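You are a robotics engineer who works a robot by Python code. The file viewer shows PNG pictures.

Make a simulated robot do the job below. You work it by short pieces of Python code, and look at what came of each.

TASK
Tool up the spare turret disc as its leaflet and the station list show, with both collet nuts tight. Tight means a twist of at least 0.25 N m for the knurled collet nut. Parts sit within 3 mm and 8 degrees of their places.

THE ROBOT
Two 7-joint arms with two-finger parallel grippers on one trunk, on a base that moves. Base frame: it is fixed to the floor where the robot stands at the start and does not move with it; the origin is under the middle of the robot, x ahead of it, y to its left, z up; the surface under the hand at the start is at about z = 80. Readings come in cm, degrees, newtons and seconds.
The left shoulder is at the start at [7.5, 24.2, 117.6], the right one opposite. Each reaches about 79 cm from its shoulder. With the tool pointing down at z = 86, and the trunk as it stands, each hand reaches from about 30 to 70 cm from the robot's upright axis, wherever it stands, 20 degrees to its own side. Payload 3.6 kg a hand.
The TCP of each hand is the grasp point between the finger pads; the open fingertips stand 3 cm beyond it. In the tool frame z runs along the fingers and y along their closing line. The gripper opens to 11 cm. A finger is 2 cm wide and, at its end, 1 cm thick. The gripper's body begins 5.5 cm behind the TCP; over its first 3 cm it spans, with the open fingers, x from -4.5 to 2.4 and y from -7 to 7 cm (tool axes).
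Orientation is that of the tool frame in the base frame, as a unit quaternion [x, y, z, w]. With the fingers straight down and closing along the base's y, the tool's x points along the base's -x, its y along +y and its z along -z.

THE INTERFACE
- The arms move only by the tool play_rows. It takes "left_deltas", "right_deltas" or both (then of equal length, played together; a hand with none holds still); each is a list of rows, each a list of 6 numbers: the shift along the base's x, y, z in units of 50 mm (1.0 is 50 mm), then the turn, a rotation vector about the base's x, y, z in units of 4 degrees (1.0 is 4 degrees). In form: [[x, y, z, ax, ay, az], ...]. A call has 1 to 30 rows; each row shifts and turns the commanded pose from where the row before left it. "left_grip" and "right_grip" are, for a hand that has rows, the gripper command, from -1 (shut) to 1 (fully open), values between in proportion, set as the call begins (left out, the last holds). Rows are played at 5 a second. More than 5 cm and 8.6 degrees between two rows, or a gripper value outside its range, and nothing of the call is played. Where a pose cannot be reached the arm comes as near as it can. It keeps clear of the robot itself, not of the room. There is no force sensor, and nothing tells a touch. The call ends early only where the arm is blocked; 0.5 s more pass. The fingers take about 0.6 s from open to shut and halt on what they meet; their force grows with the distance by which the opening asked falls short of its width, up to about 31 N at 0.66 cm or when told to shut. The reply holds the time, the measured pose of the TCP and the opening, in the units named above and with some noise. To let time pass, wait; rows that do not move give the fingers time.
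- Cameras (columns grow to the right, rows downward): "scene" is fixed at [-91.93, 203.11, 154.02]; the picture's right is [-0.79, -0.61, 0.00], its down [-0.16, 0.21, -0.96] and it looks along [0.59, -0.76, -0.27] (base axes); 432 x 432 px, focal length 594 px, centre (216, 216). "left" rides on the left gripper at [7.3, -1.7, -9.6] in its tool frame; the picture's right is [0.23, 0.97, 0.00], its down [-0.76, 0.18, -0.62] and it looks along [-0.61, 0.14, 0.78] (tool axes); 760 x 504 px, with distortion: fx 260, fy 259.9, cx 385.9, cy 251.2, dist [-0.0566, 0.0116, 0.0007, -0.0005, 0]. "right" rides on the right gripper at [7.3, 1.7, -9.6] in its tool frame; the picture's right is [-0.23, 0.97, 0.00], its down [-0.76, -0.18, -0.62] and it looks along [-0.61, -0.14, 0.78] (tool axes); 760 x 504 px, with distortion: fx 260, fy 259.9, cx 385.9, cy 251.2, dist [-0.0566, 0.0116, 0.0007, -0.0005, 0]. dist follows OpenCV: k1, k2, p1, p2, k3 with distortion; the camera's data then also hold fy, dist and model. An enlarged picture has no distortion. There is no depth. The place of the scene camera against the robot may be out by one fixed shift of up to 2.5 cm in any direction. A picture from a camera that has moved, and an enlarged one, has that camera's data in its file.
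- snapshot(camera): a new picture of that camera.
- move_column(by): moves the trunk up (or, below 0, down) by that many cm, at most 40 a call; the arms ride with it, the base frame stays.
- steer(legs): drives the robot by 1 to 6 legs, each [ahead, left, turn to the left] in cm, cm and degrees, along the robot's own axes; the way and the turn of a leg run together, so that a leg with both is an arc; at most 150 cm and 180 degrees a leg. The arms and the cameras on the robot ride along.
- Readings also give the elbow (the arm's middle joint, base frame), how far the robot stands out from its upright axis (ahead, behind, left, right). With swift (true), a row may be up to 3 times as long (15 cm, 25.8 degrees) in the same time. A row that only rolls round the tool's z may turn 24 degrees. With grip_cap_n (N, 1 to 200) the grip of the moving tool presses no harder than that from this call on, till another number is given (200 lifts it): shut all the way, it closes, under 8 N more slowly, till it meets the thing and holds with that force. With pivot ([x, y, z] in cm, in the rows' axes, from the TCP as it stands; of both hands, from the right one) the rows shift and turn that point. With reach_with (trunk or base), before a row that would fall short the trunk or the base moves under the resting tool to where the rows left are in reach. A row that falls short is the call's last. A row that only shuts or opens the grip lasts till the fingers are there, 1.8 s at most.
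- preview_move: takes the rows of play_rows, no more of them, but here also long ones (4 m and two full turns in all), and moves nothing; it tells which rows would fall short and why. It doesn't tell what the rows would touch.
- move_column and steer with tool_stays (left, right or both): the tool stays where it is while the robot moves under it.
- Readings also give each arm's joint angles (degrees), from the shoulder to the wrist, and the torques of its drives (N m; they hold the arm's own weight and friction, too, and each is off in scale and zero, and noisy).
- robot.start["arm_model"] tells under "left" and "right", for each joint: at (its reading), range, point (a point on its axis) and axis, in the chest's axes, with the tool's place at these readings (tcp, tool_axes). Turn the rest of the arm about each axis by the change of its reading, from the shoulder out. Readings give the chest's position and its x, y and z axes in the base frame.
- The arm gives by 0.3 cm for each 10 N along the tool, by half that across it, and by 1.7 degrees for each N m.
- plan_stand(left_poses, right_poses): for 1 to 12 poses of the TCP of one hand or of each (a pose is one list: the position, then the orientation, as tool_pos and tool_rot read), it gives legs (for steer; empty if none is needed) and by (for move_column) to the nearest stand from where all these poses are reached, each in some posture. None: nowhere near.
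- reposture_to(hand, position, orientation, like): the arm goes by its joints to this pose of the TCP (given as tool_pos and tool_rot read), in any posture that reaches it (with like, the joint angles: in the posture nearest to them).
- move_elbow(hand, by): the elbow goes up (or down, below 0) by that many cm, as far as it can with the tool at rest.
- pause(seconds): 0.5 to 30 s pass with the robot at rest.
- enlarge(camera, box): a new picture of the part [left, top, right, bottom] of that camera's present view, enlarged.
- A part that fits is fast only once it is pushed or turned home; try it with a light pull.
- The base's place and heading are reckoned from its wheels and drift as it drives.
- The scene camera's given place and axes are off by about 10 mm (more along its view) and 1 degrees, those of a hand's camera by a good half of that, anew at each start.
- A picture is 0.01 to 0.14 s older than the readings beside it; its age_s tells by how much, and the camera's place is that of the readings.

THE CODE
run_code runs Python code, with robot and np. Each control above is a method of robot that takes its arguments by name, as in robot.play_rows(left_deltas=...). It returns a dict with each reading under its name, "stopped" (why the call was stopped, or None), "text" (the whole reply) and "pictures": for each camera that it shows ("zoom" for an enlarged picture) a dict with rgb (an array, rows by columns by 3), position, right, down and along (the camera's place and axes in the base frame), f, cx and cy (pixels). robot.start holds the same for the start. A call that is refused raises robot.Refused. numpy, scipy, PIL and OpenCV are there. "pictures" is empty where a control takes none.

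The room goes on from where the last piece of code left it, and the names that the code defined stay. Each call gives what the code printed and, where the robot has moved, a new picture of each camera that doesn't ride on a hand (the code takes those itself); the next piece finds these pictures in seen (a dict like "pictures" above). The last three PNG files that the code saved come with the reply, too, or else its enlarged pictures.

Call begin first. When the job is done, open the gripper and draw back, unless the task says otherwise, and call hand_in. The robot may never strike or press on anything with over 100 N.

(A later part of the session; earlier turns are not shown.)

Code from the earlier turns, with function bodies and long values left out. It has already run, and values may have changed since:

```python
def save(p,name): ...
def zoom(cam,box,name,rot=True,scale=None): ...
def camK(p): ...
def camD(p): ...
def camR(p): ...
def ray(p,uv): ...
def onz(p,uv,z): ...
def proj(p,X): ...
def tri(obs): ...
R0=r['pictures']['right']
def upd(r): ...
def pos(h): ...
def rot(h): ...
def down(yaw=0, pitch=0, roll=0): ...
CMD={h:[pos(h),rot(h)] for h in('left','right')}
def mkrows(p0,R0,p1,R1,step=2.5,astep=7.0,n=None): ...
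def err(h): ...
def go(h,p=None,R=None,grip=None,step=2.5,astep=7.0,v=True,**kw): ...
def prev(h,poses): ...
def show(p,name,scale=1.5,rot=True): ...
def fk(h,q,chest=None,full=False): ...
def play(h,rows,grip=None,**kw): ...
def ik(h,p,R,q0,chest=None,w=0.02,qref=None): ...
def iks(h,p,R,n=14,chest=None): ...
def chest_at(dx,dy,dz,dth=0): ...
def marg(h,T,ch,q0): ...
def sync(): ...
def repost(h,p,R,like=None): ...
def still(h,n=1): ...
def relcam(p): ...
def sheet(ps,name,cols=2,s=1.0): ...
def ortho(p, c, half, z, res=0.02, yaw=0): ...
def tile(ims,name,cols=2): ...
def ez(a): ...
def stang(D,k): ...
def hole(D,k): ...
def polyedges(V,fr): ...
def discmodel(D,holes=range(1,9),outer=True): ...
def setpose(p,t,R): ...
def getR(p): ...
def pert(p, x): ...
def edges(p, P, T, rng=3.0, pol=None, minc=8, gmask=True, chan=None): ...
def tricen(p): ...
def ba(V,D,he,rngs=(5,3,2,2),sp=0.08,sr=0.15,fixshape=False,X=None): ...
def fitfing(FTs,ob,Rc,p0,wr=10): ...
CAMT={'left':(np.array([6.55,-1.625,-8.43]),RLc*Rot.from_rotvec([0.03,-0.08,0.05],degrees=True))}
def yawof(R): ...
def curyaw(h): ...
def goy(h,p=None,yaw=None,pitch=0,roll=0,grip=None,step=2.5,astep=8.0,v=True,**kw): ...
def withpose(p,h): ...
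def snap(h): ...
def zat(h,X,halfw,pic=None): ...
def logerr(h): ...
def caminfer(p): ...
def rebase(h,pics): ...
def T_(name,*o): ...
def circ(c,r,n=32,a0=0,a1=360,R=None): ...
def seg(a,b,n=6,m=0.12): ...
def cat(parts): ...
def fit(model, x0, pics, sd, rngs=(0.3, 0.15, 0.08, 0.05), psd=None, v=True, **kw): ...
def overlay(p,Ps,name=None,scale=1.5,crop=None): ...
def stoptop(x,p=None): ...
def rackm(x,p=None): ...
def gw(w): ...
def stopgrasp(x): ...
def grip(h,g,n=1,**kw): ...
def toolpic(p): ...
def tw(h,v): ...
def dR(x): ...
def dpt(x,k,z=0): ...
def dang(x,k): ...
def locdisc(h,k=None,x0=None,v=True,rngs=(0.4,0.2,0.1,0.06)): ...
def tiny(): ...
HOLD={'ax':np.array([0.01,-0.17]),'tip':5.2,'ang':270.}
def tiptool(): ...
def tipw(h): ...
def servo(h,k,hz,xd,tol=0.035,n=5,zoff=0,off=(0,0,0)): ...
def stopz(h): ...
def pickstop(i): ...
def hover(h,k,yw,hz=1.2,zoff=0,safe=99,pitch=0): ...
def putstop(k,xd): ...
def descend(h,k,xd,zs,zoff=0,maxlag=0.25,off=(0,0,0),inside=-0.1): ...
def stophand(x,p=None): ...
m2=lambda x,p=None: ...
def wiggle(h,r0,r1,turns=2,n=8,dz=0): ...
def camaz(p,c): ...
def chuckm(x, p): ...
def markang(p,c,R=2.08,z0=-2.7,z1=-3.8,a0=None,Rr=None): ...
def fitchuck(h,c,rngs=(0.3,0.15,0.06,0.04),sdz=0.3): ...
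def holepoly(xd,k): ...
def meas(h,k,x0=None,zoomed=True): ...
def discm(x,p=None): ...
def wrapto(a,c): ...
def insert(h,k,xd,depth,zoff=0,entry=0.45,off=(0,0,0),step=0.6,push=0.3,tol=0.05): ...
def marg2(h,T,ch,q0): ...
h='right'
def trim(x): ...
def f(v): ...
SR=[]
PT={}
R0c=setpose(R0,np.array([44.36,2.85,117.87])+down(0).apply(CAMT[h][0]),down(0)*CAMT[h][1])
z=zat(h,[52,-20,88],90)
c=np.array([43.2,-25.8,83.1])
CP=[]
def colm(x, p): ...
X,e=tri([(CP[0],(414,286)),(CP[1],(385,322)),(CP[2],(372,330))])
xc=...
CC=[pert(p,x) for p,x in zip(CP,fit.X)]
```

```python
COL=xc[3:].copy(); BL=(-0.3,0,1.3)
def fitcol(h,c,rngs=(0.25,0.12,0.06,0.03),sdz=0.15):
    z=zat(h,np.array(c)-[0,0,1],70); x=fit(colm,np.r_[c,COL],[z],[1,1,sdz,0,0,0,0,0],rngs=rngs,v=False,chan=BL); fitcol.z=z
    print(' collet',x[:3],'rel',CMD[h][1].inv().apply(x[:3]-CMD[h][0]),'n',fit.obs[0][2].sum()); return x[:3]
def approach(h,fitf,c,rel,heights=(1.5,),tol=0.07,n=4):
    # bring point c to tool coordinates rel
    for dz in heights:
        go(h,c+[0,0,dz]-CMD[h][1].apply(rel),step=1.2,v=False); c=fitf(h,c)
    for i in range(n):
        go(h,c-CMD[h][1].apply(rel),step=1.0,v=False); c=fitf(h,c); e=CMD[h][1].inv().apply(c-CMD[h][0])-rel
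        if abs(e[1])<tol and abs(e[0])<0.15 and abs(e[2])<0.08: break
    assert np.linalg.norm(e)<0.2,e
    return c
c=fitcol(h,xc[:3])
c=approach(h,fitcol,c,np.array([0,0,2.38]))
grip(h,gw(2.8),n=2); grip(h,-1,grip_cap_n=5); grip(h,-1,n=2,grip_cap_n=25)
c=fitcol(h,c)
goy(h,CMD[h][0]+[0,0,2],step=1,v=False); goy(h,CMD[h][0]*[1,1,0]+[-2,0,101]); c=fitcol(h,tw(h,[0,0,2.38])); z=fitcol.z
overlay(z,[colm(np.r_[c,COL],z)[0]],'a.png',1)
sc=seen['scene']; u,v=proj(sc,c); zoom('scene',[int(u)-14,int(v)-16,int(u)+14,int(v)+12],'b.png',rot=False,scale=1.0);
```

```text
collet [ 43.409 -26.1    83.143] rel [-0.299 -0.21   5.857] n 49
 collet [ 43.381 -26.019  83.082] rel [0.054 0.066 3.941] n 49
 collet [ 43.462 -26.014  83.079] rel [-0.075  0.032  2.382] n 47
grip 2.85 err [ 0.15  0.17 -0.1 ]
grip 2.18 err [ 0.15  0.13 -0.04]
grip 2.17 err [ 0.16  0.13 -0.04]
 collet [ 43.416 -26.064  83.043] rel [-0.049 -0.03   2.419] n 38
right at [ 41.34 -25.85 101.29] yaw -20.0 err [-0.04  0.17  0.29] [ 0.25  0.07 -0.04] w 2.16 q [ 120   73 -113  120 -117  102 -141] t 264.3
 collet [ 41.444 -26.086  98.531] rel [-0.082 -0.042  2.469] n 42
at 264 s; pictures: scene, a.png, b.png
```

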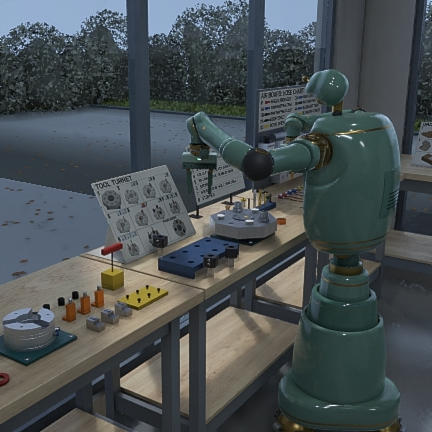

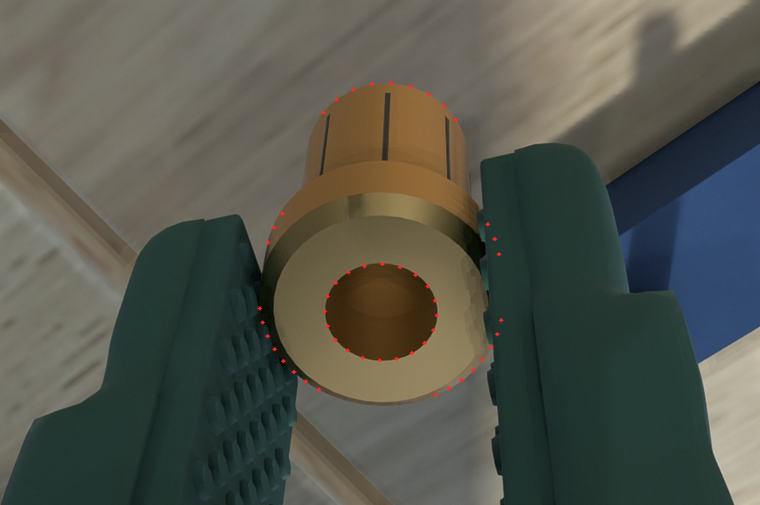

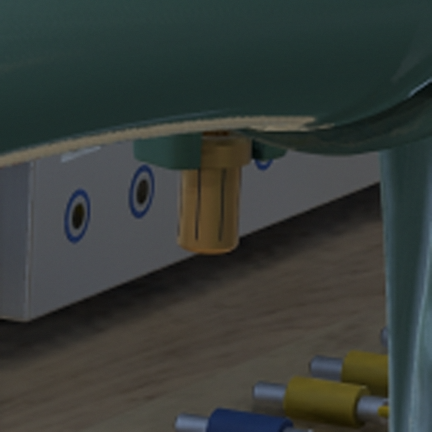

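```python
HOLD.update(ax=np.array([-0.06,-0.03]),tip=2.43+3.33,ang=0.)
ZC=4.06
xd=hover(h,1,-150,hz=1.6,zoff=ZC,safe=101)
def nosem(x,p):
    c=np.array(x[:3]); a=camaz(p,c)
    return cat([circ(c,0.994,12,a-65,a+65)+(-1,),circ(c-[0,0,0.07],1.495,4,a+85,a+110),circ(c-[0,0,0.07],1.495,4,a-110,a-85),circ(c,1.42,12,a-70,a+70)+(1,)])
def borefit(h,k,xd,model=nosem,zoff=None,**kw):
    c=dpt(xd,k,ZC if zoff is None else zoff); z=zat(h,c,63); x=fit(model,c,[z],[.3,.3,0],rngs=(0.12,0.06,0.03),**kw); print('bore off',x-c); borefit.z=z
    overlay(z,[model(x,z)[0],circ(tipw(h),0.895,30)[0]],'a.png',1); return x-c
off=borefit(h,1,xd)
```

```text
right at [ 29.1   15.2  100.87] yaw -150.0 err [ 0.17  0.28 -0.13] [-0.03  0.11 -0.2 ] w 2.16 q [  98   -1  -88  108 -126  112   47] t 268.4
fit [37.937 15.633 87.41   4.651 -0.073 -0.164] sd [0.003 0.005 0.01  0.022 0.061 0.061] rms 0.84 n [(90, 186), (54, 186)]
hole-tip [-0.149 -0.03  -1.443]
fit [28.685 14.857 91.444] sd [0.004 0.005] rms 0.89 n [(12, 32)]
bore off [-0.033 -0.032  0.   ]
at 269 s; pictures: scene, b.png, a.png
```

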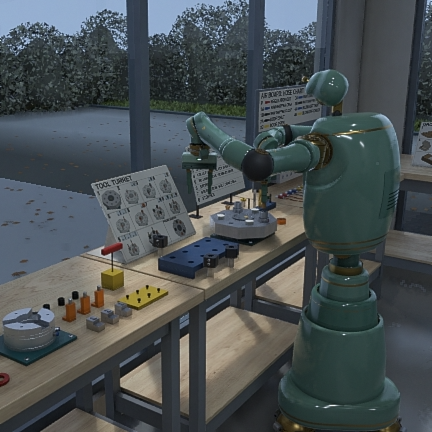

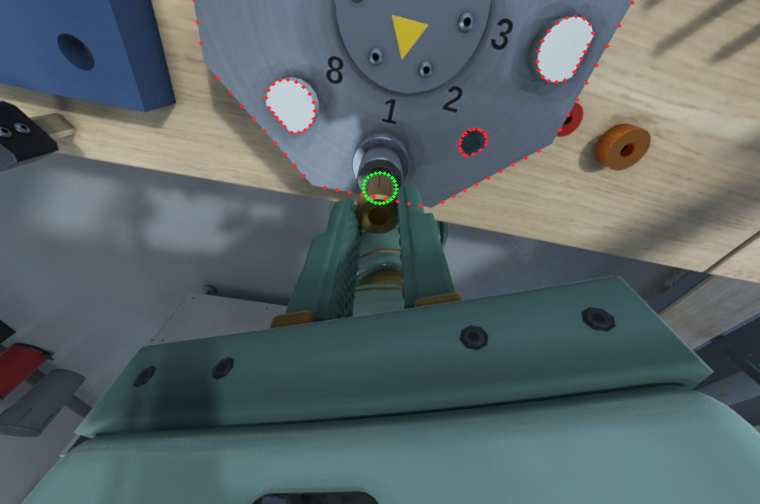

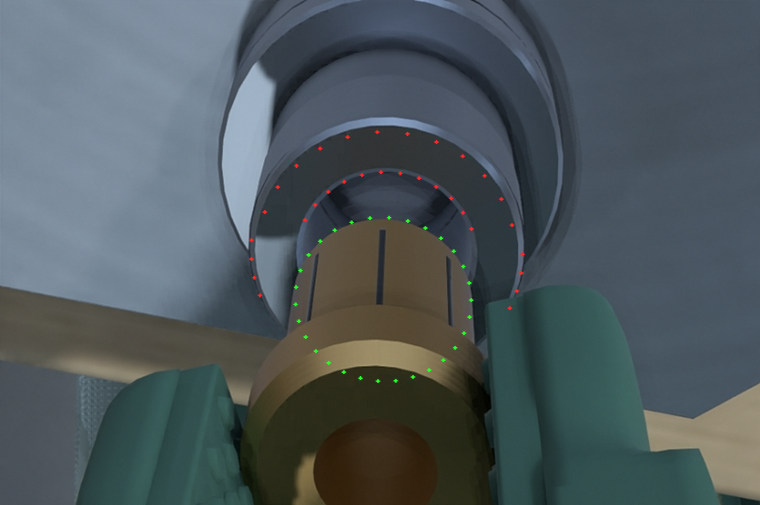

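```python
xd=insert(h,1,xd,2.6,zoff=ZC,entry=0.35,push=0.2)
c=fitcol(h,tw(h,[-0.06,-0.03,2.43])); print('top above chuck',c[2]-dpt(xd,1,ZC)[2]); show(fitcol.z,'a.png',1,rot=False)
```

```text
servo left over [ 0.097 -0.099 -0.212] yaw -25.38 tilt [ 0.04 -0.21]
  servo left over [-0.036  0.071  0.016] yaw -25.35 tilt [-0.05 -0.19]
  servo left over [-0.028 -0.04  -0.036] yaw -25.38 tilt [-0.03 -0.17]
  tip-hole [-0.01  0.03 -0.03] lag -0.08 read err [0.18 0.09 0.07] w 2.16
  tip-hole [-0.03 -0.   -0.19] lag -0.04 read err [0.05 0.1  0.09] w 2.16
  tip-hole [-0.07 -0.04 -0.25] lag 0.10 read err [0.06 0.12 0.33] w 2.16
  tip-hole [-0.07 -0.06 -0.57] lag -0.02 read err [0.14 0.08 0.09] w 2.16
  tip-hole [-0.08 -0.06 -1.24] lag -0.09 read err [-0.01  0.17  0.15] w 2.16
  tip-hole [-0.1  -0.06 -1.79] lag -0.04 read err [0.07 0.1  0.04] w 2.16
  tip-hole [-0.09 -0.08 -2.36] lag -0.01 read err [-0.06  0.08  0.12] w 2.16
  tip-hole [-0.08 -0.07 -2.64] lag 0.16 read err [-0.01  0.    0.3 ] w 2.16
seated -2.63963008485797
 collet [28.806 14.876 91.936] rel [ 0.009 -0.072  2.237] n 6
top above chuck 0.8837156434757105
at 277 s; pictures: scene, a.png
```

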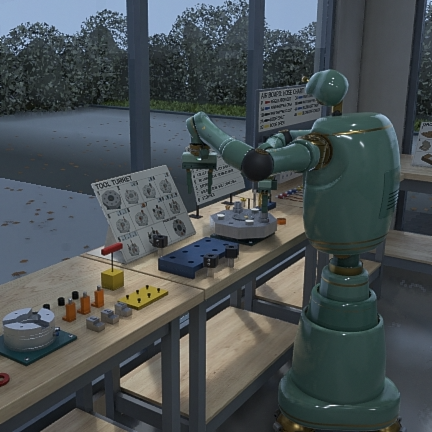

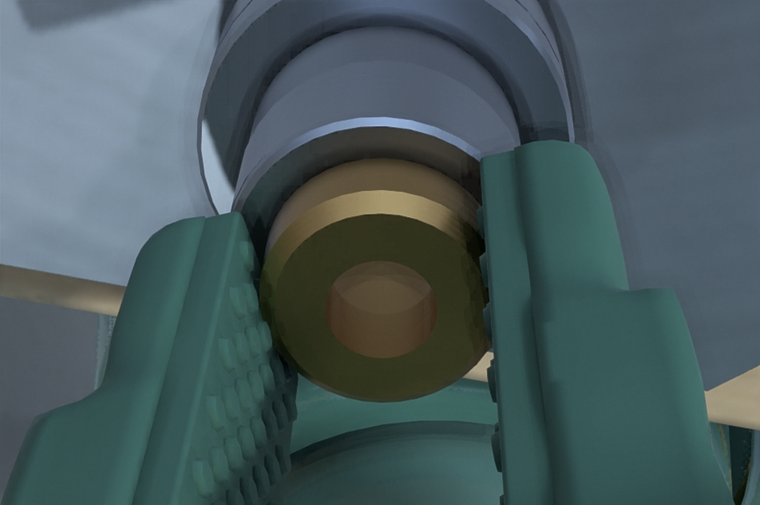

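```python
goy(h,CMD[h][0]+[0,0,0.12],v=False); grip(h,gw(3.6),n=2); goy(h,CMD[h][0]*[1,1,0]+[0,0,101],step=2)
SB=[]
for p,y,pt in(([52,-2,101],-45,-10),([57,-9,98],0,-10),([57,-19,99],0,-10)):
    goy(h,p,y,pt,grip=gw(4)); play(h,[[0]*6]); SB.append(snap(h))
sheet(SB,'a.png')
```

```text
grip 3.57 err [0.01 0.02 0.13]
right at [ 28.7   14.77 101.3 ] yaw -150.0 err [-0.13 -0.04  0.3 ] [-0.03  0.11 -0.09] w 3.57 q [  98   -1  -88  109 -126  113   48] t 279.5
right at [ 51.81  -2.26 100.97] yaw -45.0 err [-0.19 -0.26 -0.03] [-0.03 -0.17  0.02] w 3.94 q [ 113   22 -111   91 -114   95  -92] t 282.8
right at [56.99 -9.01 98.17] yaw 0.0 err [-0.01 -0.01  0.17] [0.32 0.24 0.26] w 3.94 q [ 111   32 -114   87 -109   80 -144] t 284.7
right at [ 57.08 -18.92  99.03] yaw 0.0 err [0.08 0.08 0.03] [0.23 0.13 0.02] w 3.94 q [ 114   45 -117   90 -109   80 -155] t 287.3
at 288 s; pictures: scene, a.png
```

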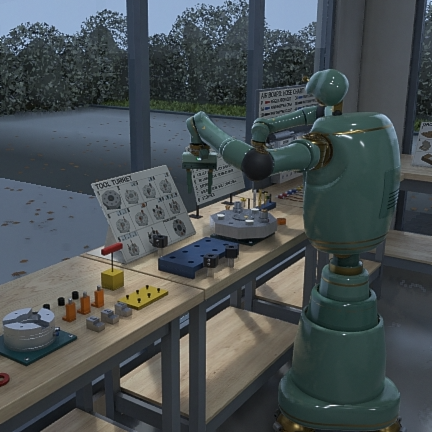

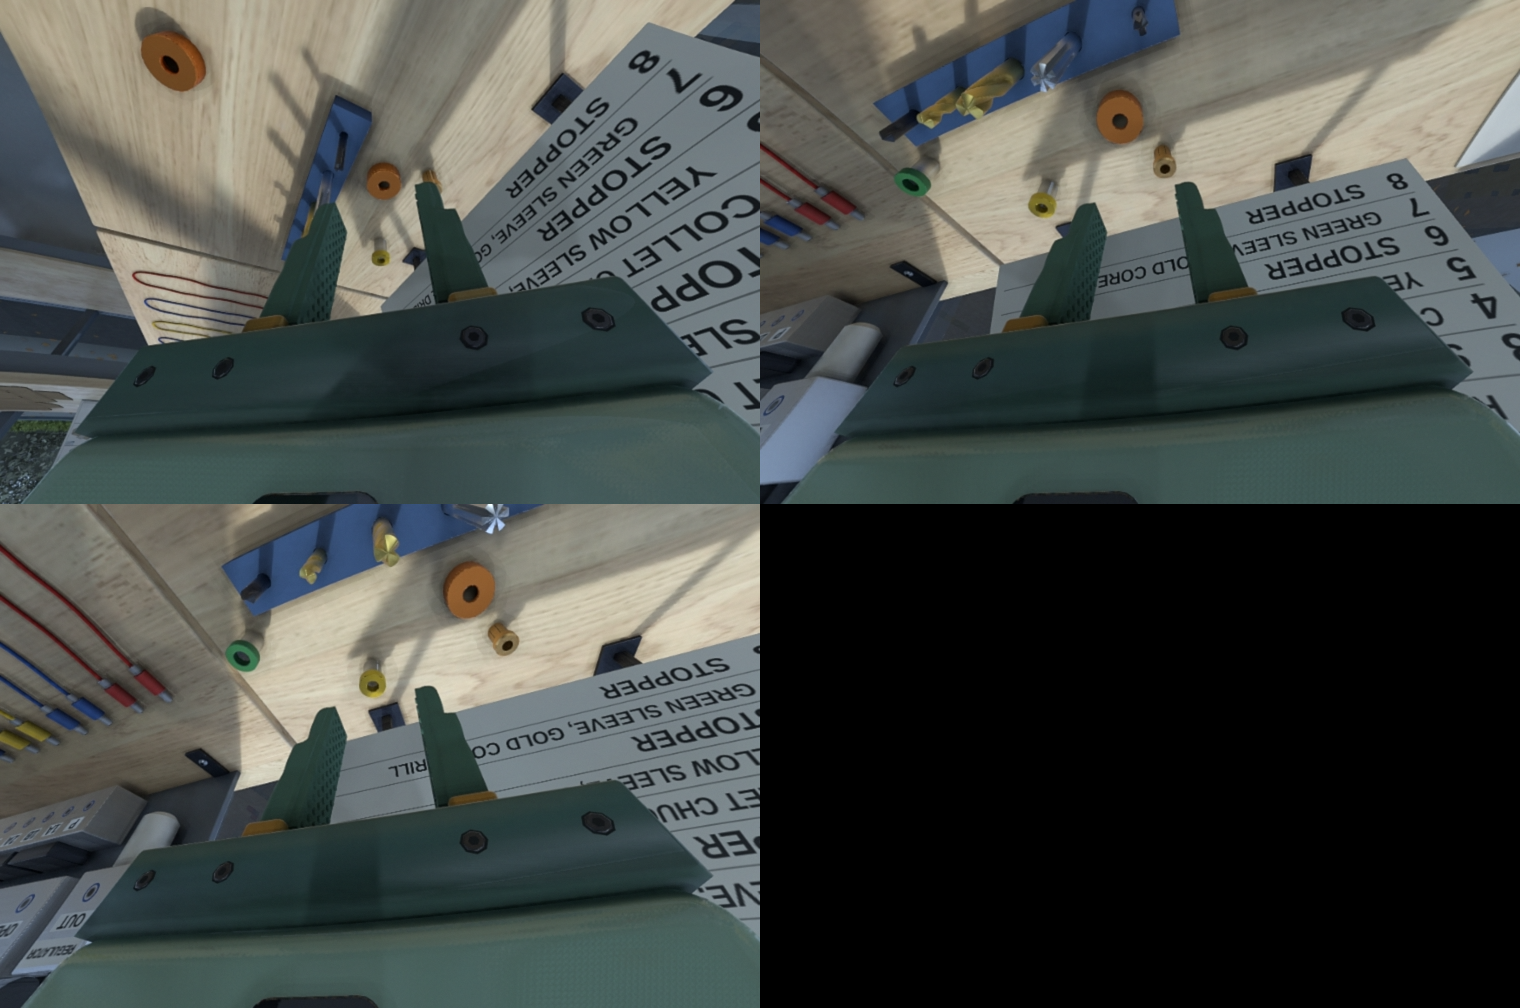

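```python
S=SB+SR+[R0c]
B1=T_('corner L',(0,(648,23)),(1,(647,159)),(4,(640,194)),(6,(466,217)))
B2=T_('corner R',(1,(240,264)),(4,(316,273)),(0,(384,301)))
B3=T_('6',(0,(721,96)),(1,(677,236)),(4,(650,243)))
B4=T_('3',(4,(682,323)),(6,(466,294)))
B5=T_('5',(1,(697,267)),(4,(659,265)))
PT['colA']=T_('colA',(1,(405,168)),(2,(508,141)),(4,(454,201)))
PT['yellow']=T_('yellow',(0,(381,259)),(1,(282,206)),(2,(373,181)),(4,(353,228)))
PT['green']=T_('green',(1,(152,182)),(2,(242,152)),(4,(259,206)),(3,(285,313)),(5,(440,244)))
PT['nutA']=T_('nutA',(0,(383,185)),(1,(360,121)),(2,(471,89)),(5,(493,56)))
PT['nutB']=T_('nutB',(0,(171,64)),(3,(408,109)),(6,(288,57)))
PT['reamer']=T_('reamer',(1,(286,76)),(2,(496,15)),(3,(413,296)),(5,(442,72)))
PT['core']=T_('core',(1,(209,104)),(2,(389,48)),(3,(367,298)),(5,(429,143)))
PT['stub']=T_('stub',(1,(167,119)),(2,(311,73)),(3,(330,295)),(5,(418,187)))
PT['spot']=T_('spot',(1,(125,135)),(2,(247,91)),(3,(296,295)),(5,(412,222)))
PT['tap']=T_('tap',(0,(340,168)),(1,(379,19)),(3,(458,268)),(4,(459,108)))
```

```text
corner L [64.587 13.118 86.849] [1.8 2.1 1.9 0.6]
corner R [ 68.605 -28.269  85.568] [5.2 1.8 2.3]
6 [66.939 11.512 93.097] [11.3  8.2 10.7]
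3 [70.332  9.841 99.584] [0.2 0.1]
5 [62.329  5.752 98.818] [12.9  7.8]
colA [62.644 -7.371 83.325] [0.9 1.  0.8]
yellow [ 63.973 -21.097  82.964] [1.3 1.7 1.1 1.1]
green [ 57.503 -32.024  83.192] [0.6 0.4 0.7 0.9 0.4]
nutA [ 58.026 -10.426  81.331] [1.  1.6 0.8 1.1]
nutB [35.285 -8.993 81.021] [1.2 0.4 0.7]
reamer [ 51.461 -11.929  91.462] [2.8 2.5 0.8 0.9]
core [ 51.766 -16.916  90.279] [2.  2.9 0.4 0.2]
stub [ 52.187 -21.825  87.91 ] [1.9 3.8 0.7 1.7]
spot [ 52.475 -26.943  86.366] [0.5 0.7 0.4 0.3]
tap [51.023 -6.931 88.363] [4.1 7.6 1.6 2. ]
at 288 s; pictures: none, as the robot has not moved
```

```python
goy('left',[22,60,108],-142)
sc=seen['scene']; u,v=proj(sc,CMD['left'][0]+[0,0,7]); 
z=zoom('scene',[int(u)-45,int(v)-45,int(u)+45,int(v)+45],'a.png',rot=False,scale=2)
G=np.array([[x_,0,z_] for x_ in(-4.5,0,2.4,7.3,10) for z_ in(3,0,-5.5,-8.5,-12)])
overlay(z,[CMD['left'][0]+CMD['left'][1].apply(G)],'a.png',2);
```

```text
left at [ 21.92  59.95 107.89] yaw -142.0 err [-0.08 -0.05 -0.11] [ 0.11  0.04 -0.08] w 5.38 q [ 113  107  -86  117  147 -139  -84] t 290.2
at 290 s; pictures: scene, a.png
```

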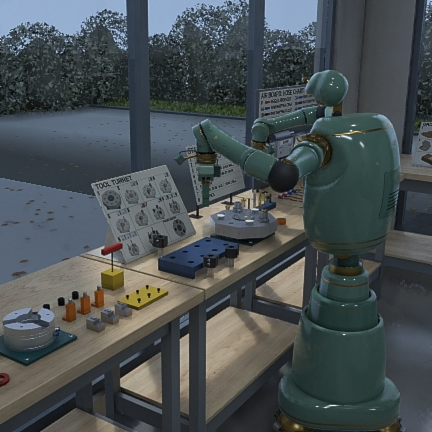

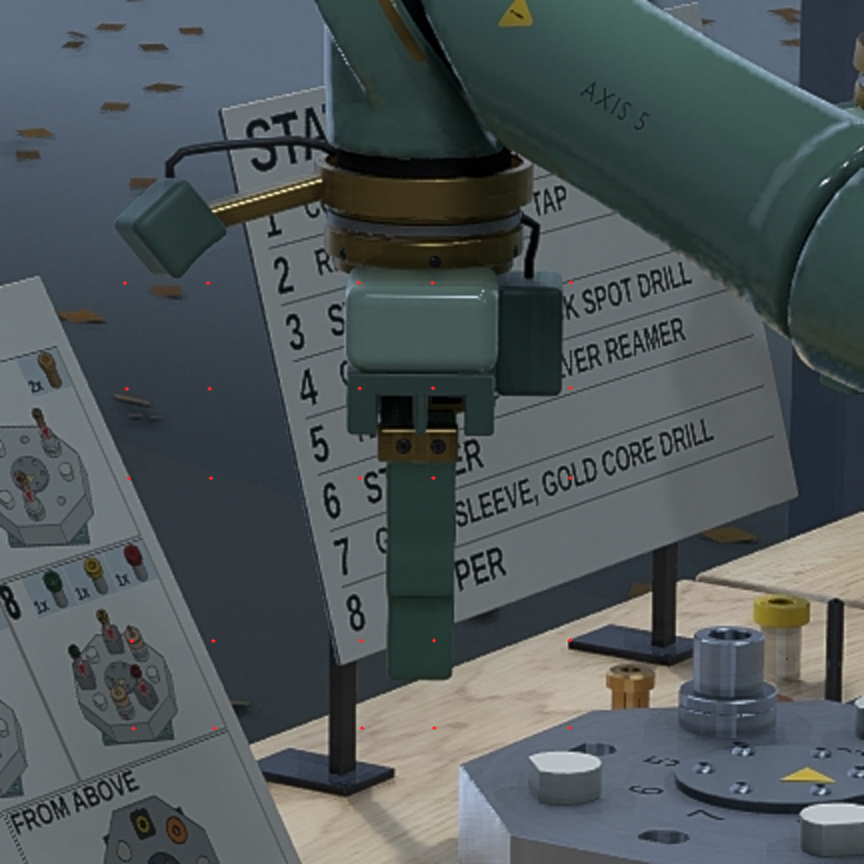

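```python
PITCH={'left':0,'right':0}
_goy=goy
def goy(h,p=None,yaw=None,pitch=None,**kw):
    if pitch is not None: PITCH[h]=pitch
    if yaw is not None: assert (-290<yaw<48) if h=='left' else (-285<yaw<30),yaw
    return _goy(h,p,yaw,PITCH[h],**kw)
def sethold(h,tipworld,ang=0.):
    t_=CMD[h][1].inv().apply(np.array(tipworld)-CMD[h][0]); HOLD.update(ax=t_[:2],tip=t_[2],ang=ang); print('hold',t_)
goy('left',[24,56,108],-60,v=False)
h='right'; c=np.array([62.6,-7.37,83.1])
goy(h,[59,-7.6,98],3,-8,grip=gw(3.8)); goy(h,[61.5,-7.4,90],step=1.5); play(h,[[0]*6])
c=fitcol(h,c,rngs=(0.45,0.25,0.12,0.06,0.03)); overlay(fitcol.z,[colm(np.r_[c,COL],fitcol.z)[0]],'a.png',1)
zoom('scene',[215,160,265,210],'b.png',rot=False,scale=1.5);
```

```text
right at [58.55 -7.4  98.12] yaw 3.0 err [-0.45  0.2   0.12] [-0.2  -0.04 -0.14] w 3.74 q [ 110   28 -114   79 -106   83 -152] t 294.4
right at [61.41 -7.34 90.09] yaw 3.0 err [-0.09  0.06  0.09] [-0.09 -0.03 -0.02] w 3.74 q [  99   22 -114   66 -106   75 -155] t 296.1
 collet [63.042 -7.165 83.071] rel [-0.573  0.154  7.078] n 51
at 296 s; pictures: scene, a.png, b.png
```

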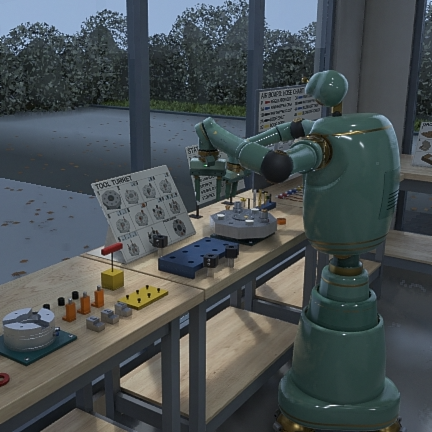

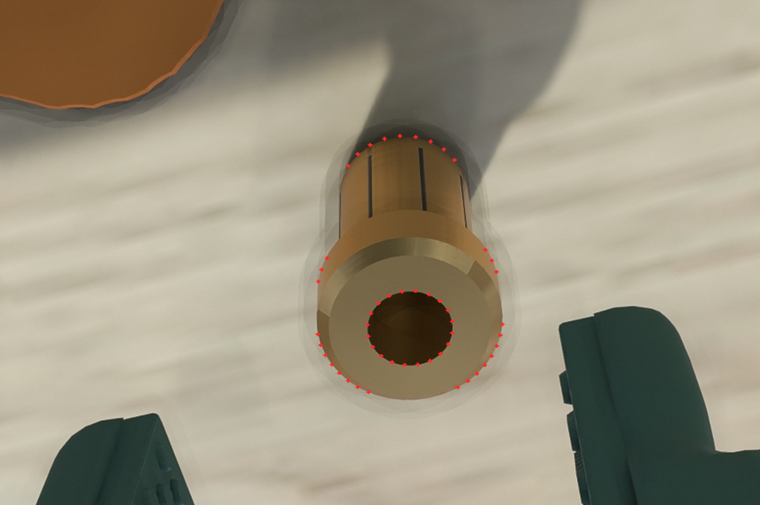

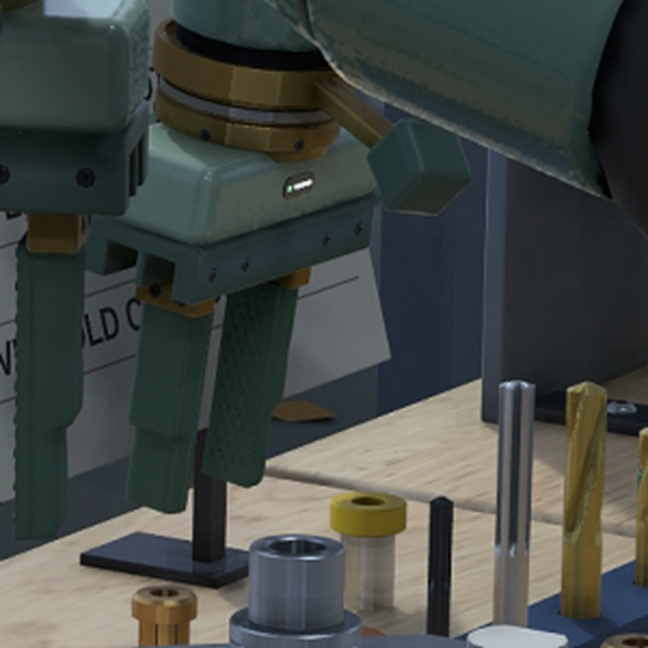

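```python
c=approach(h,fitcol,c,np.array([0.35,-0.03,2.41]))
grip(h,gw(2.8),n=2); grip(h,-1,grip_cap_n=5); grip(h,-1,n=2,grip_cap_n=25)
c=fitcol(h,c); rel=CMD[h][1].inv().apply(c-CMD[h][0])
goy(h,CMD[h][0]+[0,0,2],step=1,v=False); goy(h,[59,-5,100]); c=fitcol(h,tw(h,rel),sdz=0.03); z=fitcol.z
overlay(z,[colm(np.r_[c,COL],z)[0]],'c.png',1)
sethold(h,c-[0,0,3.33])
xd=hover(h,4,-30,hz=1.4,zoff=ZC,safe=100,pitch=-8)
off=borefit(h,4,xd)
```

```text
collet [62.997 -7.206 83.013] rel [ 0.613 -0.069  3.946] n 50
 collet [62.927 -7.405 83.072] rel [ 0.422 -0.225  2.34 ] n 51
 collet [62.944 -7.398 83.132] rel [ 0.324 -0.023  2.353] n 50
grip 2.76 err [-0.21  0.32  0.04]
grip 2.29 err [-0.1   0.32  0.02]
grip 2.21 err [-0.14  0.31  0.02]
 collet [62.911 -7.411 83.082] rel [ 0.364 -0.035  2.398] n 43
right at [ 58.89  -5.01 100.27] yaw 3.0 err [-0.11 -0.01  0.27] [-0.2   0.19 -0.14] w 2.21 q [ 112   23 -113   76 -105   85 -152] t 304.4
 collet [58.997 -5.04  97.55 ] rel [ 0.346 -0.039  2.425] n 44
hold [ 0.809 -0.039  5.723]
right at [ 45.06   9.89 100.33] yaw -30.0 err [-0.06  0.22  0.33] [0.11 0.02 0.26] w 2.21 q [ 113    6 -107   91 -110   93  -91] t 306.6
fit [38.096 15.545 87.079  4.53   0.297 -0.408] sd [0.005 0.006 0.013 0.034 0.077 0.073] rms 0.80 n [(68, 186), (54, 186)]
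hole-tip [-0.005 -0.113 -1.529]
fit [45.123  9.563 91.158] sd [0.003 0.003] rms 0.91 n [(19, 32)]
bore off [0.028 0.035 0.   ]
at 308 s; pictures: scene, c.png, b.png, a.png
```

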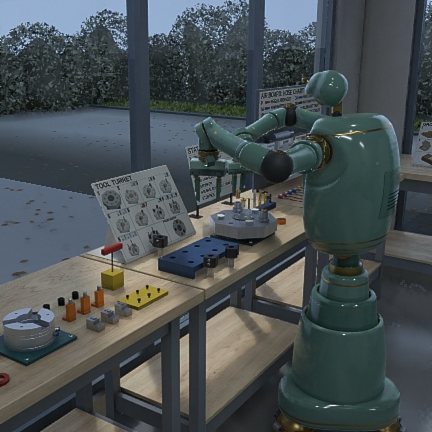

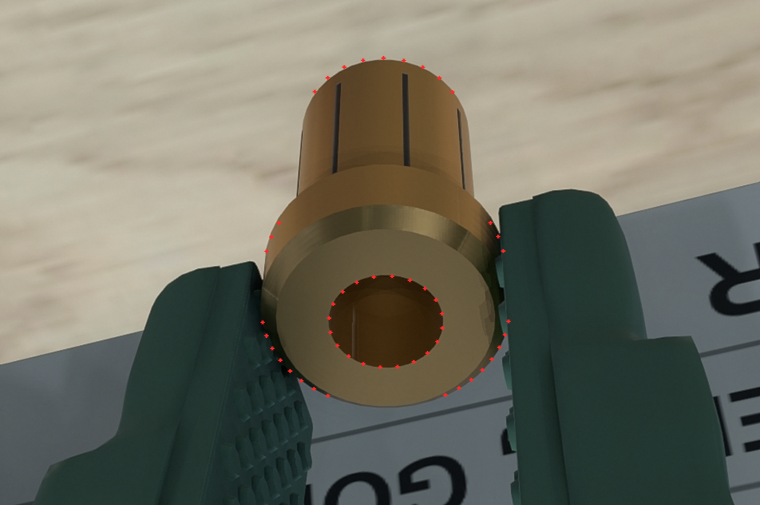

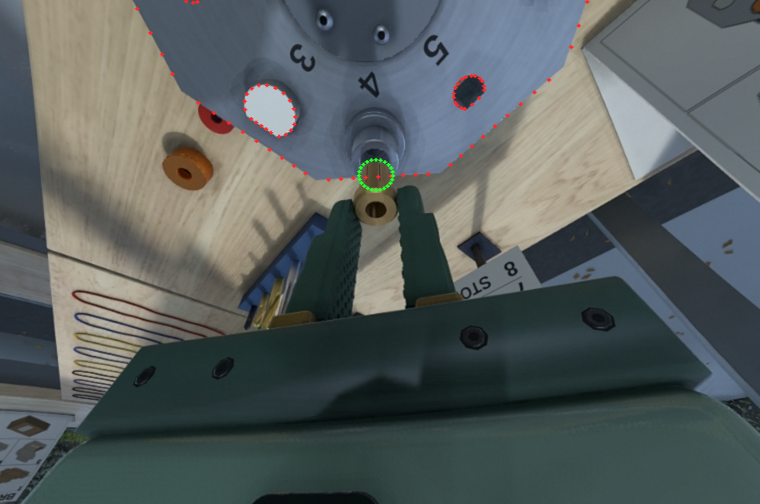

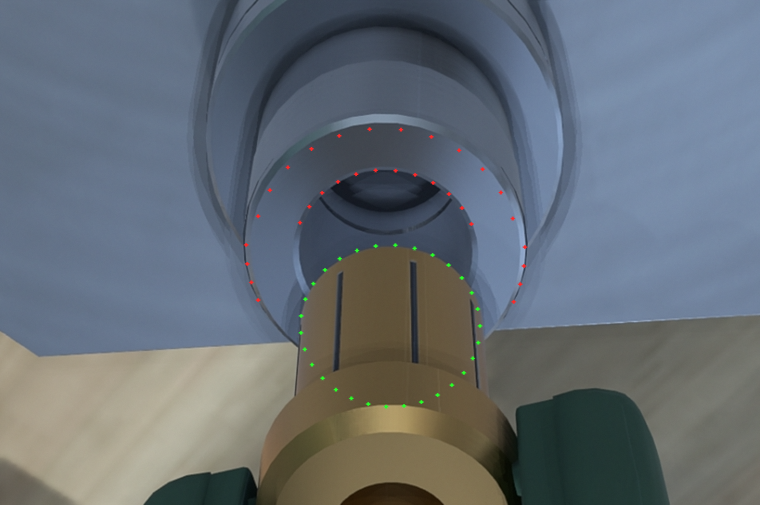

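```python
xd=insert(h,4,xd,2.6,zoff=ZC,entry=0.35,push=0.2,off=off); z=zat(h,tw(h,[0.35,0,2.4]),70); show(z,'a.png',1,rot=False)
assert insert.ok
goy(h,CMD[h][0]+[0,0,0.12],v=False); grip(h,gw(3.6),n=2); goy(h,CMD[h][0]*[1,1,0]+[0,0,101],step=2)
TP=[]
for p,y in(([50,-20,99],-85),([52,-21.8,96],-85),([52,-21.8,97],5)):
    goy(h,p,y,0,grip=gw(2.6)); play(h,[[0]*6]); TP.append(zat(h,[52,-21.8,85],70))
sheet(TP,'b.png')
```

```text
servo left over [-0.098  0.024  0.126] yaw -10.5 tilt [ 0.31 -0.41]
  servo left over [ 0.021 -0.046 -0.039] yaw -10.52 tilt [ 0.28 -0.41]
  servo left over [ 0.059  0.086 -0.046] yaw -10.49 tilt [ 0.36 -0.41]
  tip-hole [-0.05  0.03 -0.03] lag -0.08 read err [-0.08  0.09  0.05] w 2.21
  tip-hole [ 0.    0.05 -0.16] lag -0.01 read err [0.08 0.13 0.1 ] w 2.21
  tip-hole [-0.04  0.01 -0.37] lag -0.02 read err [-0.05  0.21  0.32] w 2.21
  tip-hole [-0.04  0.02 -1.03] lag -0.08 read err [-0.09  0.13  0.11] w 2.21
  tip-hole [-0.01  0.01 -1.56] lag -0.01 read err [-0.02  0.04  0.21] w 2.21
  tip-hole [ 0.02 -0.   -2.14] lag 0.01 read err [0.04 0.12 0.17] w 2.21
  tip-hole [ 0.01  0.01 -2.4 ] lag 0.00 read err [0.01 0.15 0.18] w 2.21
  tip-hole [ 0.02  0.01 -2.55] lag 0.25 read err [0.02 0.12 0.4 ] w 2.21
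seated -2.5549427402362284
grip 3.65 err [-0.04  0.15  0.22]
right at [ 45.25   9.87 101.27] yaw -30.0 err [0.1  0.25 0.27] [ 0.17  0.11 -0.21] w 3.65 q [ 113    6 -106   91 -111   95  -92] t 317.5
right at [ 49.73 -19.9   99.39] yaw -85.0 err [-0.27  0.1   0.39] [ 0.08  0.08 -0.22] w 2.58 q [ 113   53 -111  102 -112   95  -72] t 320.6
right at [ 51.95 -21.62  96.46] yaw -85.0 err [-0.05  0.18  0.46] [-0.01  0.16 -0.06] w 2.58 q [ 109   52 -112   95 -112   91  -76] t 321.6
right at [ 51.82 -21.66  97.22] yaw 5.0 err [-0.18  0.14  0.22] [ 0.11  0.   -0.19] w 2.58 q [ 114   52 -118   95 -107   88 -166] t 324.7
at 325 s; pictures: scene, a.png, b.png
```

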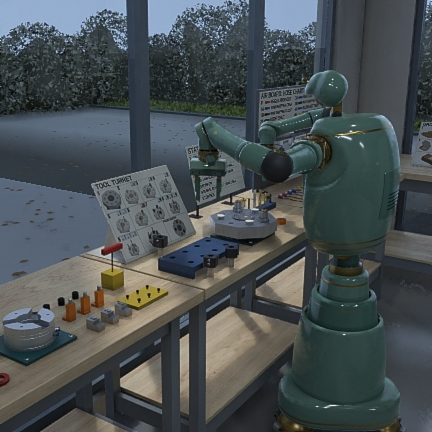

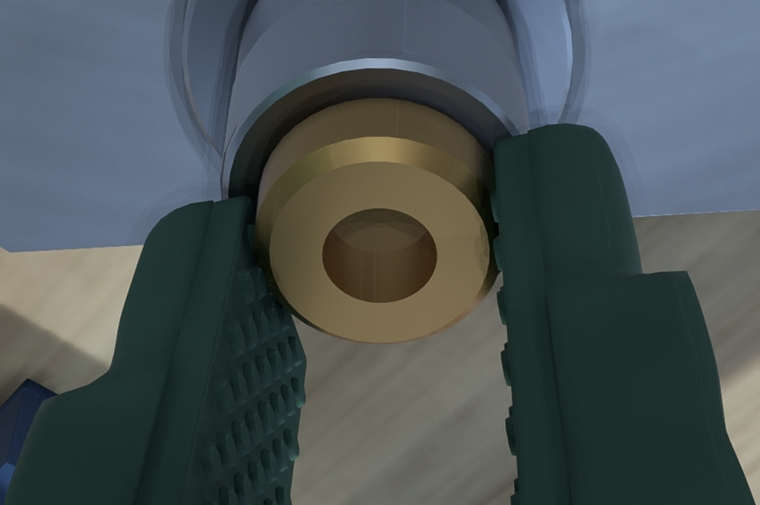

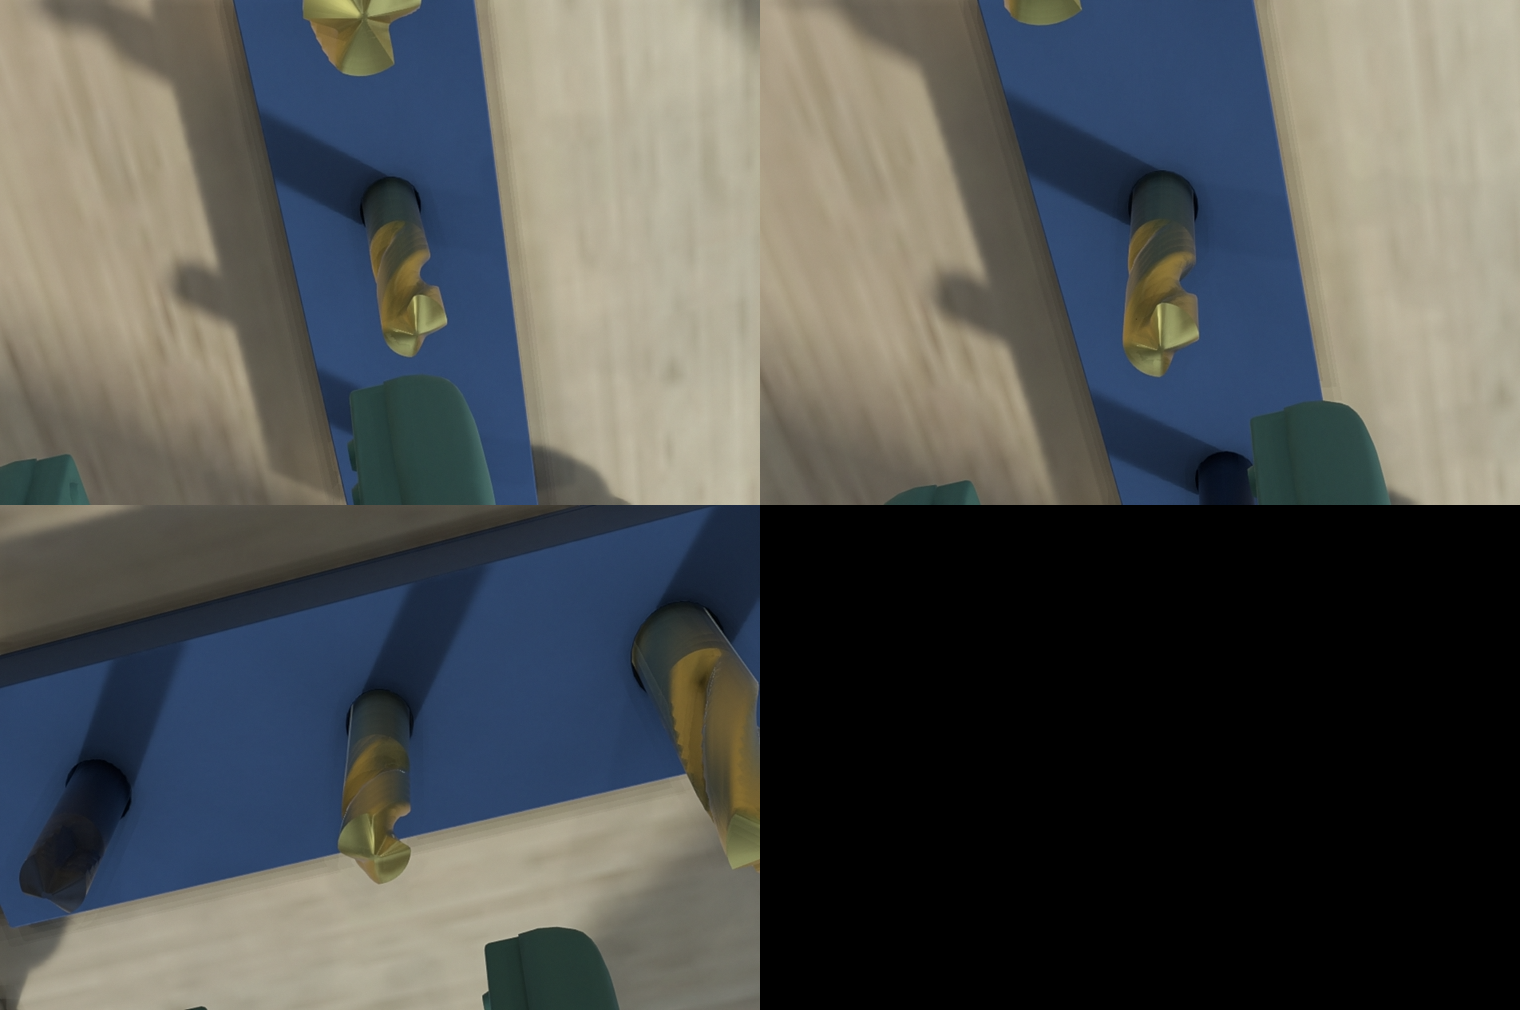

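```python
rebase(h,SB+TP)
S=TP
ap=T_('apex',(0,(414,334)),(1,(402,347)),(2,(378,351)))
ft=T_('foot',(0,(391,208)),(1,(404,203)),(2,(380,218)))
def sil(p,c,r,z0,z1,n=6,ax=None):
    c=np.array(c,float); a=camaz(p,c); dd=np.linalg.norm((np.array(p['position'])-c)[:2]); b=np.degrees(np.arccos(min(1,r/dd)))
    ax=np.array([0,0,1.]) if ax is None else ax
    return [seg(c+r*ez(a+b)+ax*z0,c+r*ez(a+b)+ax*z1,n,0),seg(c+r*ez(a-b)+ax*z1,c+r*ez(a-b)+ax*z0,n,0)]
def footm(x,p):
    c=np.array(x[:3]); a=camaz(p,c)
    return cat([circ(c,x[3],16,a-95,a+95)+(-1,)]+[s_+(0,) for s_ in sil(p,c,x[4],0.8,1.8,4)])
xf_=fit(footm,np.r_[ft,0.55,0.5],TP,[.5,.5,.5,.1,.1],psd=(0.08,0.12),rngs=(0.15,0.08,0.04,0.03),chan=(0,0,1),gmask=False)
CC=[pert(p,x) for p,x in zip(TP,fit.X)]; S=CC; ap=T_('apex',(0,(414,334)),(1,(402,347)),(2,(378,351)))
tile([overlay(p,[footm(xf_,p)[0]],scale=1)[100:420,230:530] for p in CC],'a.png',3)
```

```text
rebase [-0.086  0.011  0.18  -0.14  -0.056  0.097] sd [0.122 0.148 0.179 0.131 0.162 0.087]
apex [ 52.185 -21.84   88.303] [2.8 3.4 4.7]
foot [ 52.222 -21.885  82.391] [4.  2.1 3.7]
fit [ 52.174 -21.88   82.508   0.562   0.469] sd [0.057 0.076 0.244 0.006 0.005] rms 0.65 n [(24, 24), (24, 24), (22, 24)]
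apex [ 52.165 -21.84   88.325] [2.  2.4 1.8]
at 325 s; pictures: a.png
```

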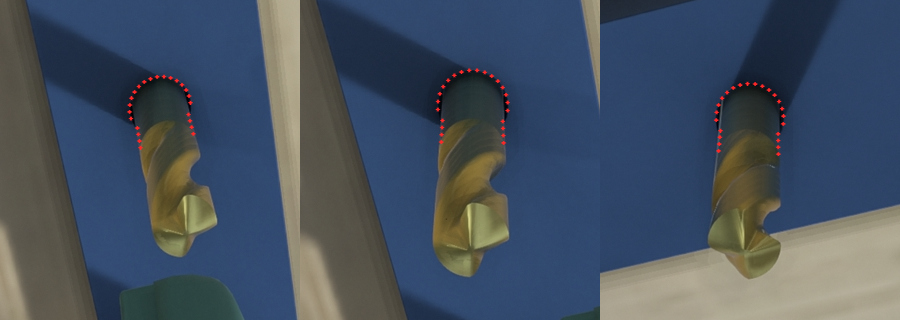

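```python
def mkfoot(Rh,r,hgt):
    def ff(h,c,rngs=(0.25,0.12,0.06,0.03)):
        c=np.array(c); z=zat(h,c-[0,0,hgt*0.6],80)
        m=lambda x,p: cat([circ(np.array(x[:3]),Rh,20,camaz(p,x[:3])-90,camaz(p,x[:3])+90)+(-1,)])
        x=fit(m,c-[0,0,hgt],[z],[1,1,0],rngs=rngs,v=False,chan=(0,0,1),gmask=False); ff.z=z; ff.m=m(x,z)[0]; x=x+[0,0,hgt]
        print(' tool',x,'rel',CMD[h][1].inv().apply(x-CMD[h][0]),'n',fit.obs[0][2].sum()); return x
    return ff
ff=mkfoot(0.56,0.5,5.85); c=np.array([52.17,-21.86,88.3])
goy(h,[52.17,-21.86,96],-85,grip=gw(2.6)); c=ff(h,c)
c=approach(h,ff,c,np.array([0,-0.03,0.2]),heights=(3.5,1.5))
overlay(ff.z,[ff.m],'a.png',1)
grip(h,gw(1.5),n=2); grip(h,-1,grip_cap_n=5); grip(h,-1,n=2,grip_cap_n=200); c=ff(h,c); relc=CMD[h][1].inv().apply(c-CMD[h][0]); zg=CMD[h][0][2]
goy(h,CMD[h][0]+[0,0,3],step=0.6); goy(h,CMD[h][0]*[1,1,0]+[0,0,103])
goy(h,[40,5,104],-142)
z=zat(h,tw(h,[0,0,5]),80); show(z,'b.png',1,rot=False)
sc=seen['scene']; u,v=proj(sc,CMD[h][0]-[0,0,3]); zoom('scene',[int(u)-16,int(v)-20,int(u)+16,int(v)+12],'c.png',rot=False,scale=1.5);
```

```text
right at [ 52.17 -21.81  95.96] yaw -85.0 err [ 0.    0.05 -0.04] [ 0.    0.   -0.06] w 2.58 q [ 106   52 -110   93 -113   91  -77] t 327.9
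 tool [ 52.064 -21.851  88.3  ] rel [ 0.018 -0.104  7.7  ] n 20
 tool [ 52.282 -21.799  88.3  ] rel [0.033 0.191 3.7  ] n 20
 tool [ 52.232 -21.789  88.3  ] rel [ 0.014 -0.079  1.7  ] n 20
 tool [ 52.219 -21.8    88.3  ] rel [-0.009 -0.044  0.2  ] n 20
grip 1.48 err [-0.02 -0.14  0.09]
grip 0.89 err [ 0.01 -0.13  0.08]
grip 0.9 err [-0.   -0.14  0.08]
 tool [ 52.186 -21.756  88.3  ] rel [ 0.037 -0.073  0.2  ] n 20
right at [ 52.23 -21.84  91.6 ] yaw -85.0 err [-0.03 -0.05  0.1 ] [-0.01  0.16  0.11] w 0.9 q [ 100   51 -110   91 -114   86  -75] t 334.6
right at [ 51.81 -21.6  103.1 ] yaw -85.0 err [-0.45  0.19  0.1 ] [-0.01  0.16  0.11] w 0.9 q [ 114   53 -109   94 -112  101  -82] t 336.0
right at [ 40.23   5.27 103.97] yaw -142.0 err [ 0.23  0.27 -0.03] [0.11 0.04 0.43] w 0.9 q [ 106   19  -93  106 -116  106   19] t 339.0
at 339 s; pictures: scene, a.png, b.png, c.png
```

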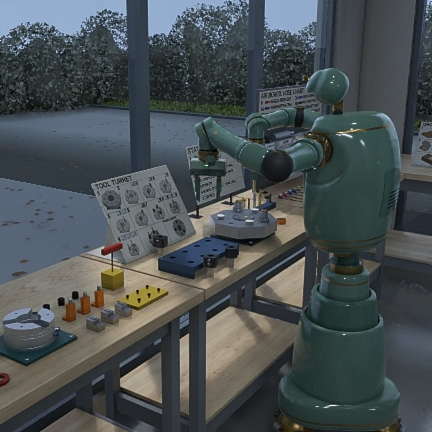

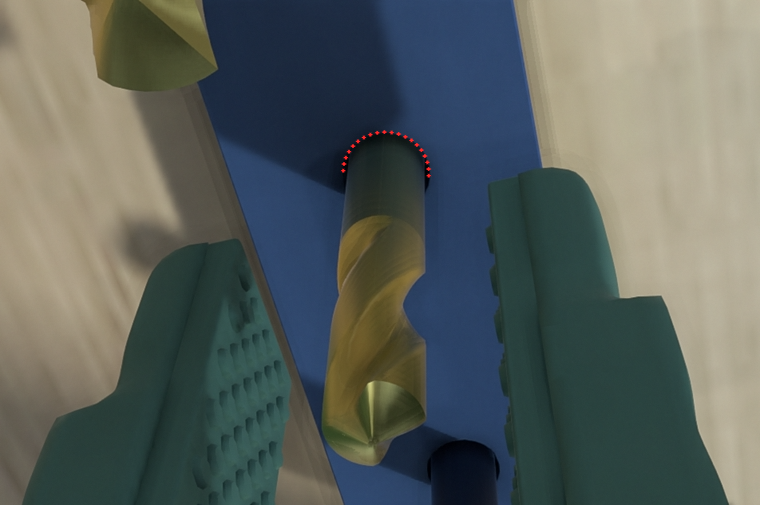

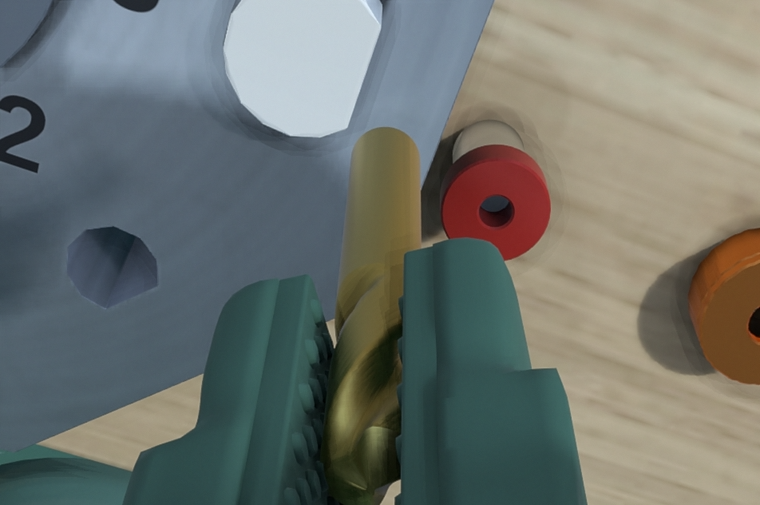

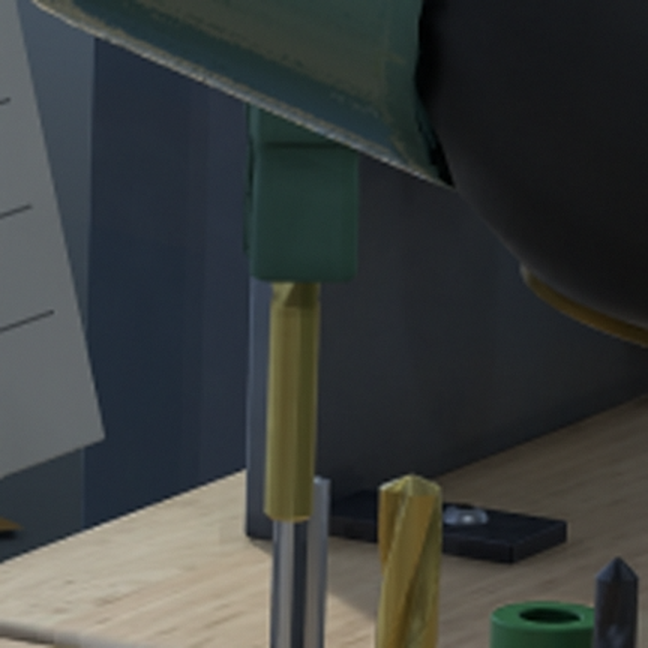

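```python
def tipfit(h,r,zt,chan=BL,pol=-1,x0=(0,-0.03),name='c.png'):
    c=tw(h,[x0[0],x0[1],zt]); z=zat(h,c,63)
    m=lambda x,p: cat([circ(np.array(x[:3]),r,16,camaz(p,x[:3])-80,camaz(p,x[:3])+80)+(pol,)]+[s_+(pol,) for s_ in sil(p,x[:3],r,0.2,1.2,4)])
    x=fit(m,c,[z],[1,1,0],rngs=(0.25,0.12,0.06,0.03),chan=chan,gmask=False); overlay(z,[m(x,z)[0]],name,1); sethold(h,x); return x
tipfit(h,0.5,8.0)
ZK=ZC+0.70
xd=hover(h,1,-142,hz=1.6,zoff=ZK,safe=104)
def colbore(x,p):
    c=np.array(x[:3]); a=camaz(p,c)
    return cat([circ(c,0.53,12,a-80,a+80),circ(c-[0,0,0.15],1.16,5,a+80,a+125)+(-1,),circ(c-[0,0,0.15],1.16,5,a-125,a-80)+(-1,),circ(c-[0,0,0.7],1.16,10,a-60,a+60)+(-1,)])
def borefit(h,k,xd,model,zoff,r=0.5,**kw):
    c=dpt(xd,k,zoff); z=zat(h,c,63); x=fit(model,c,[z],[.3,.3,0],rngs=(0.15,0.08,0.04,0.03),**kw); print('bore off',x-c); borefit.z=z
    overlay(z,[model(x,z)[0],circ(tipw(h),r,24)[0]],'a.png',1); return x-c
off=borefit(h,1,xd,colbore,ZK,chan=(-1,0,1),gmask=False)
```

```text
fit [40.054  5.041 96.   ] sd [0.003 0.002] rms 0.50 n [(23, 24)]
hold [0.068 0.001 8.   ]
right at [ 28.79  15.25 103.91] yaw -142.0 err [-0.02  0.37 -0.09] [0.11 0.04 0.43] w 0.9 q [ 104   -1  -89  108 -118  108   41] t 340.8
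fit [38.139 15.432 87.192  4.273 -0.129  0.116] sd [0.003 0.005 0.012 0.026 0.069 0.068] rms 0.80 n [(92, 186), (56, 186)]
hole-tip [ 0.069 -0.164 -1.614]
fit [28.876 14.688 91.972] sd [0.003 0.002] rms 0.83 n [(24, 32)]
bore off [-0.061 -0.066  0.   ]
at 342 s; pictures: scene, c.png, b.png, a.png
```

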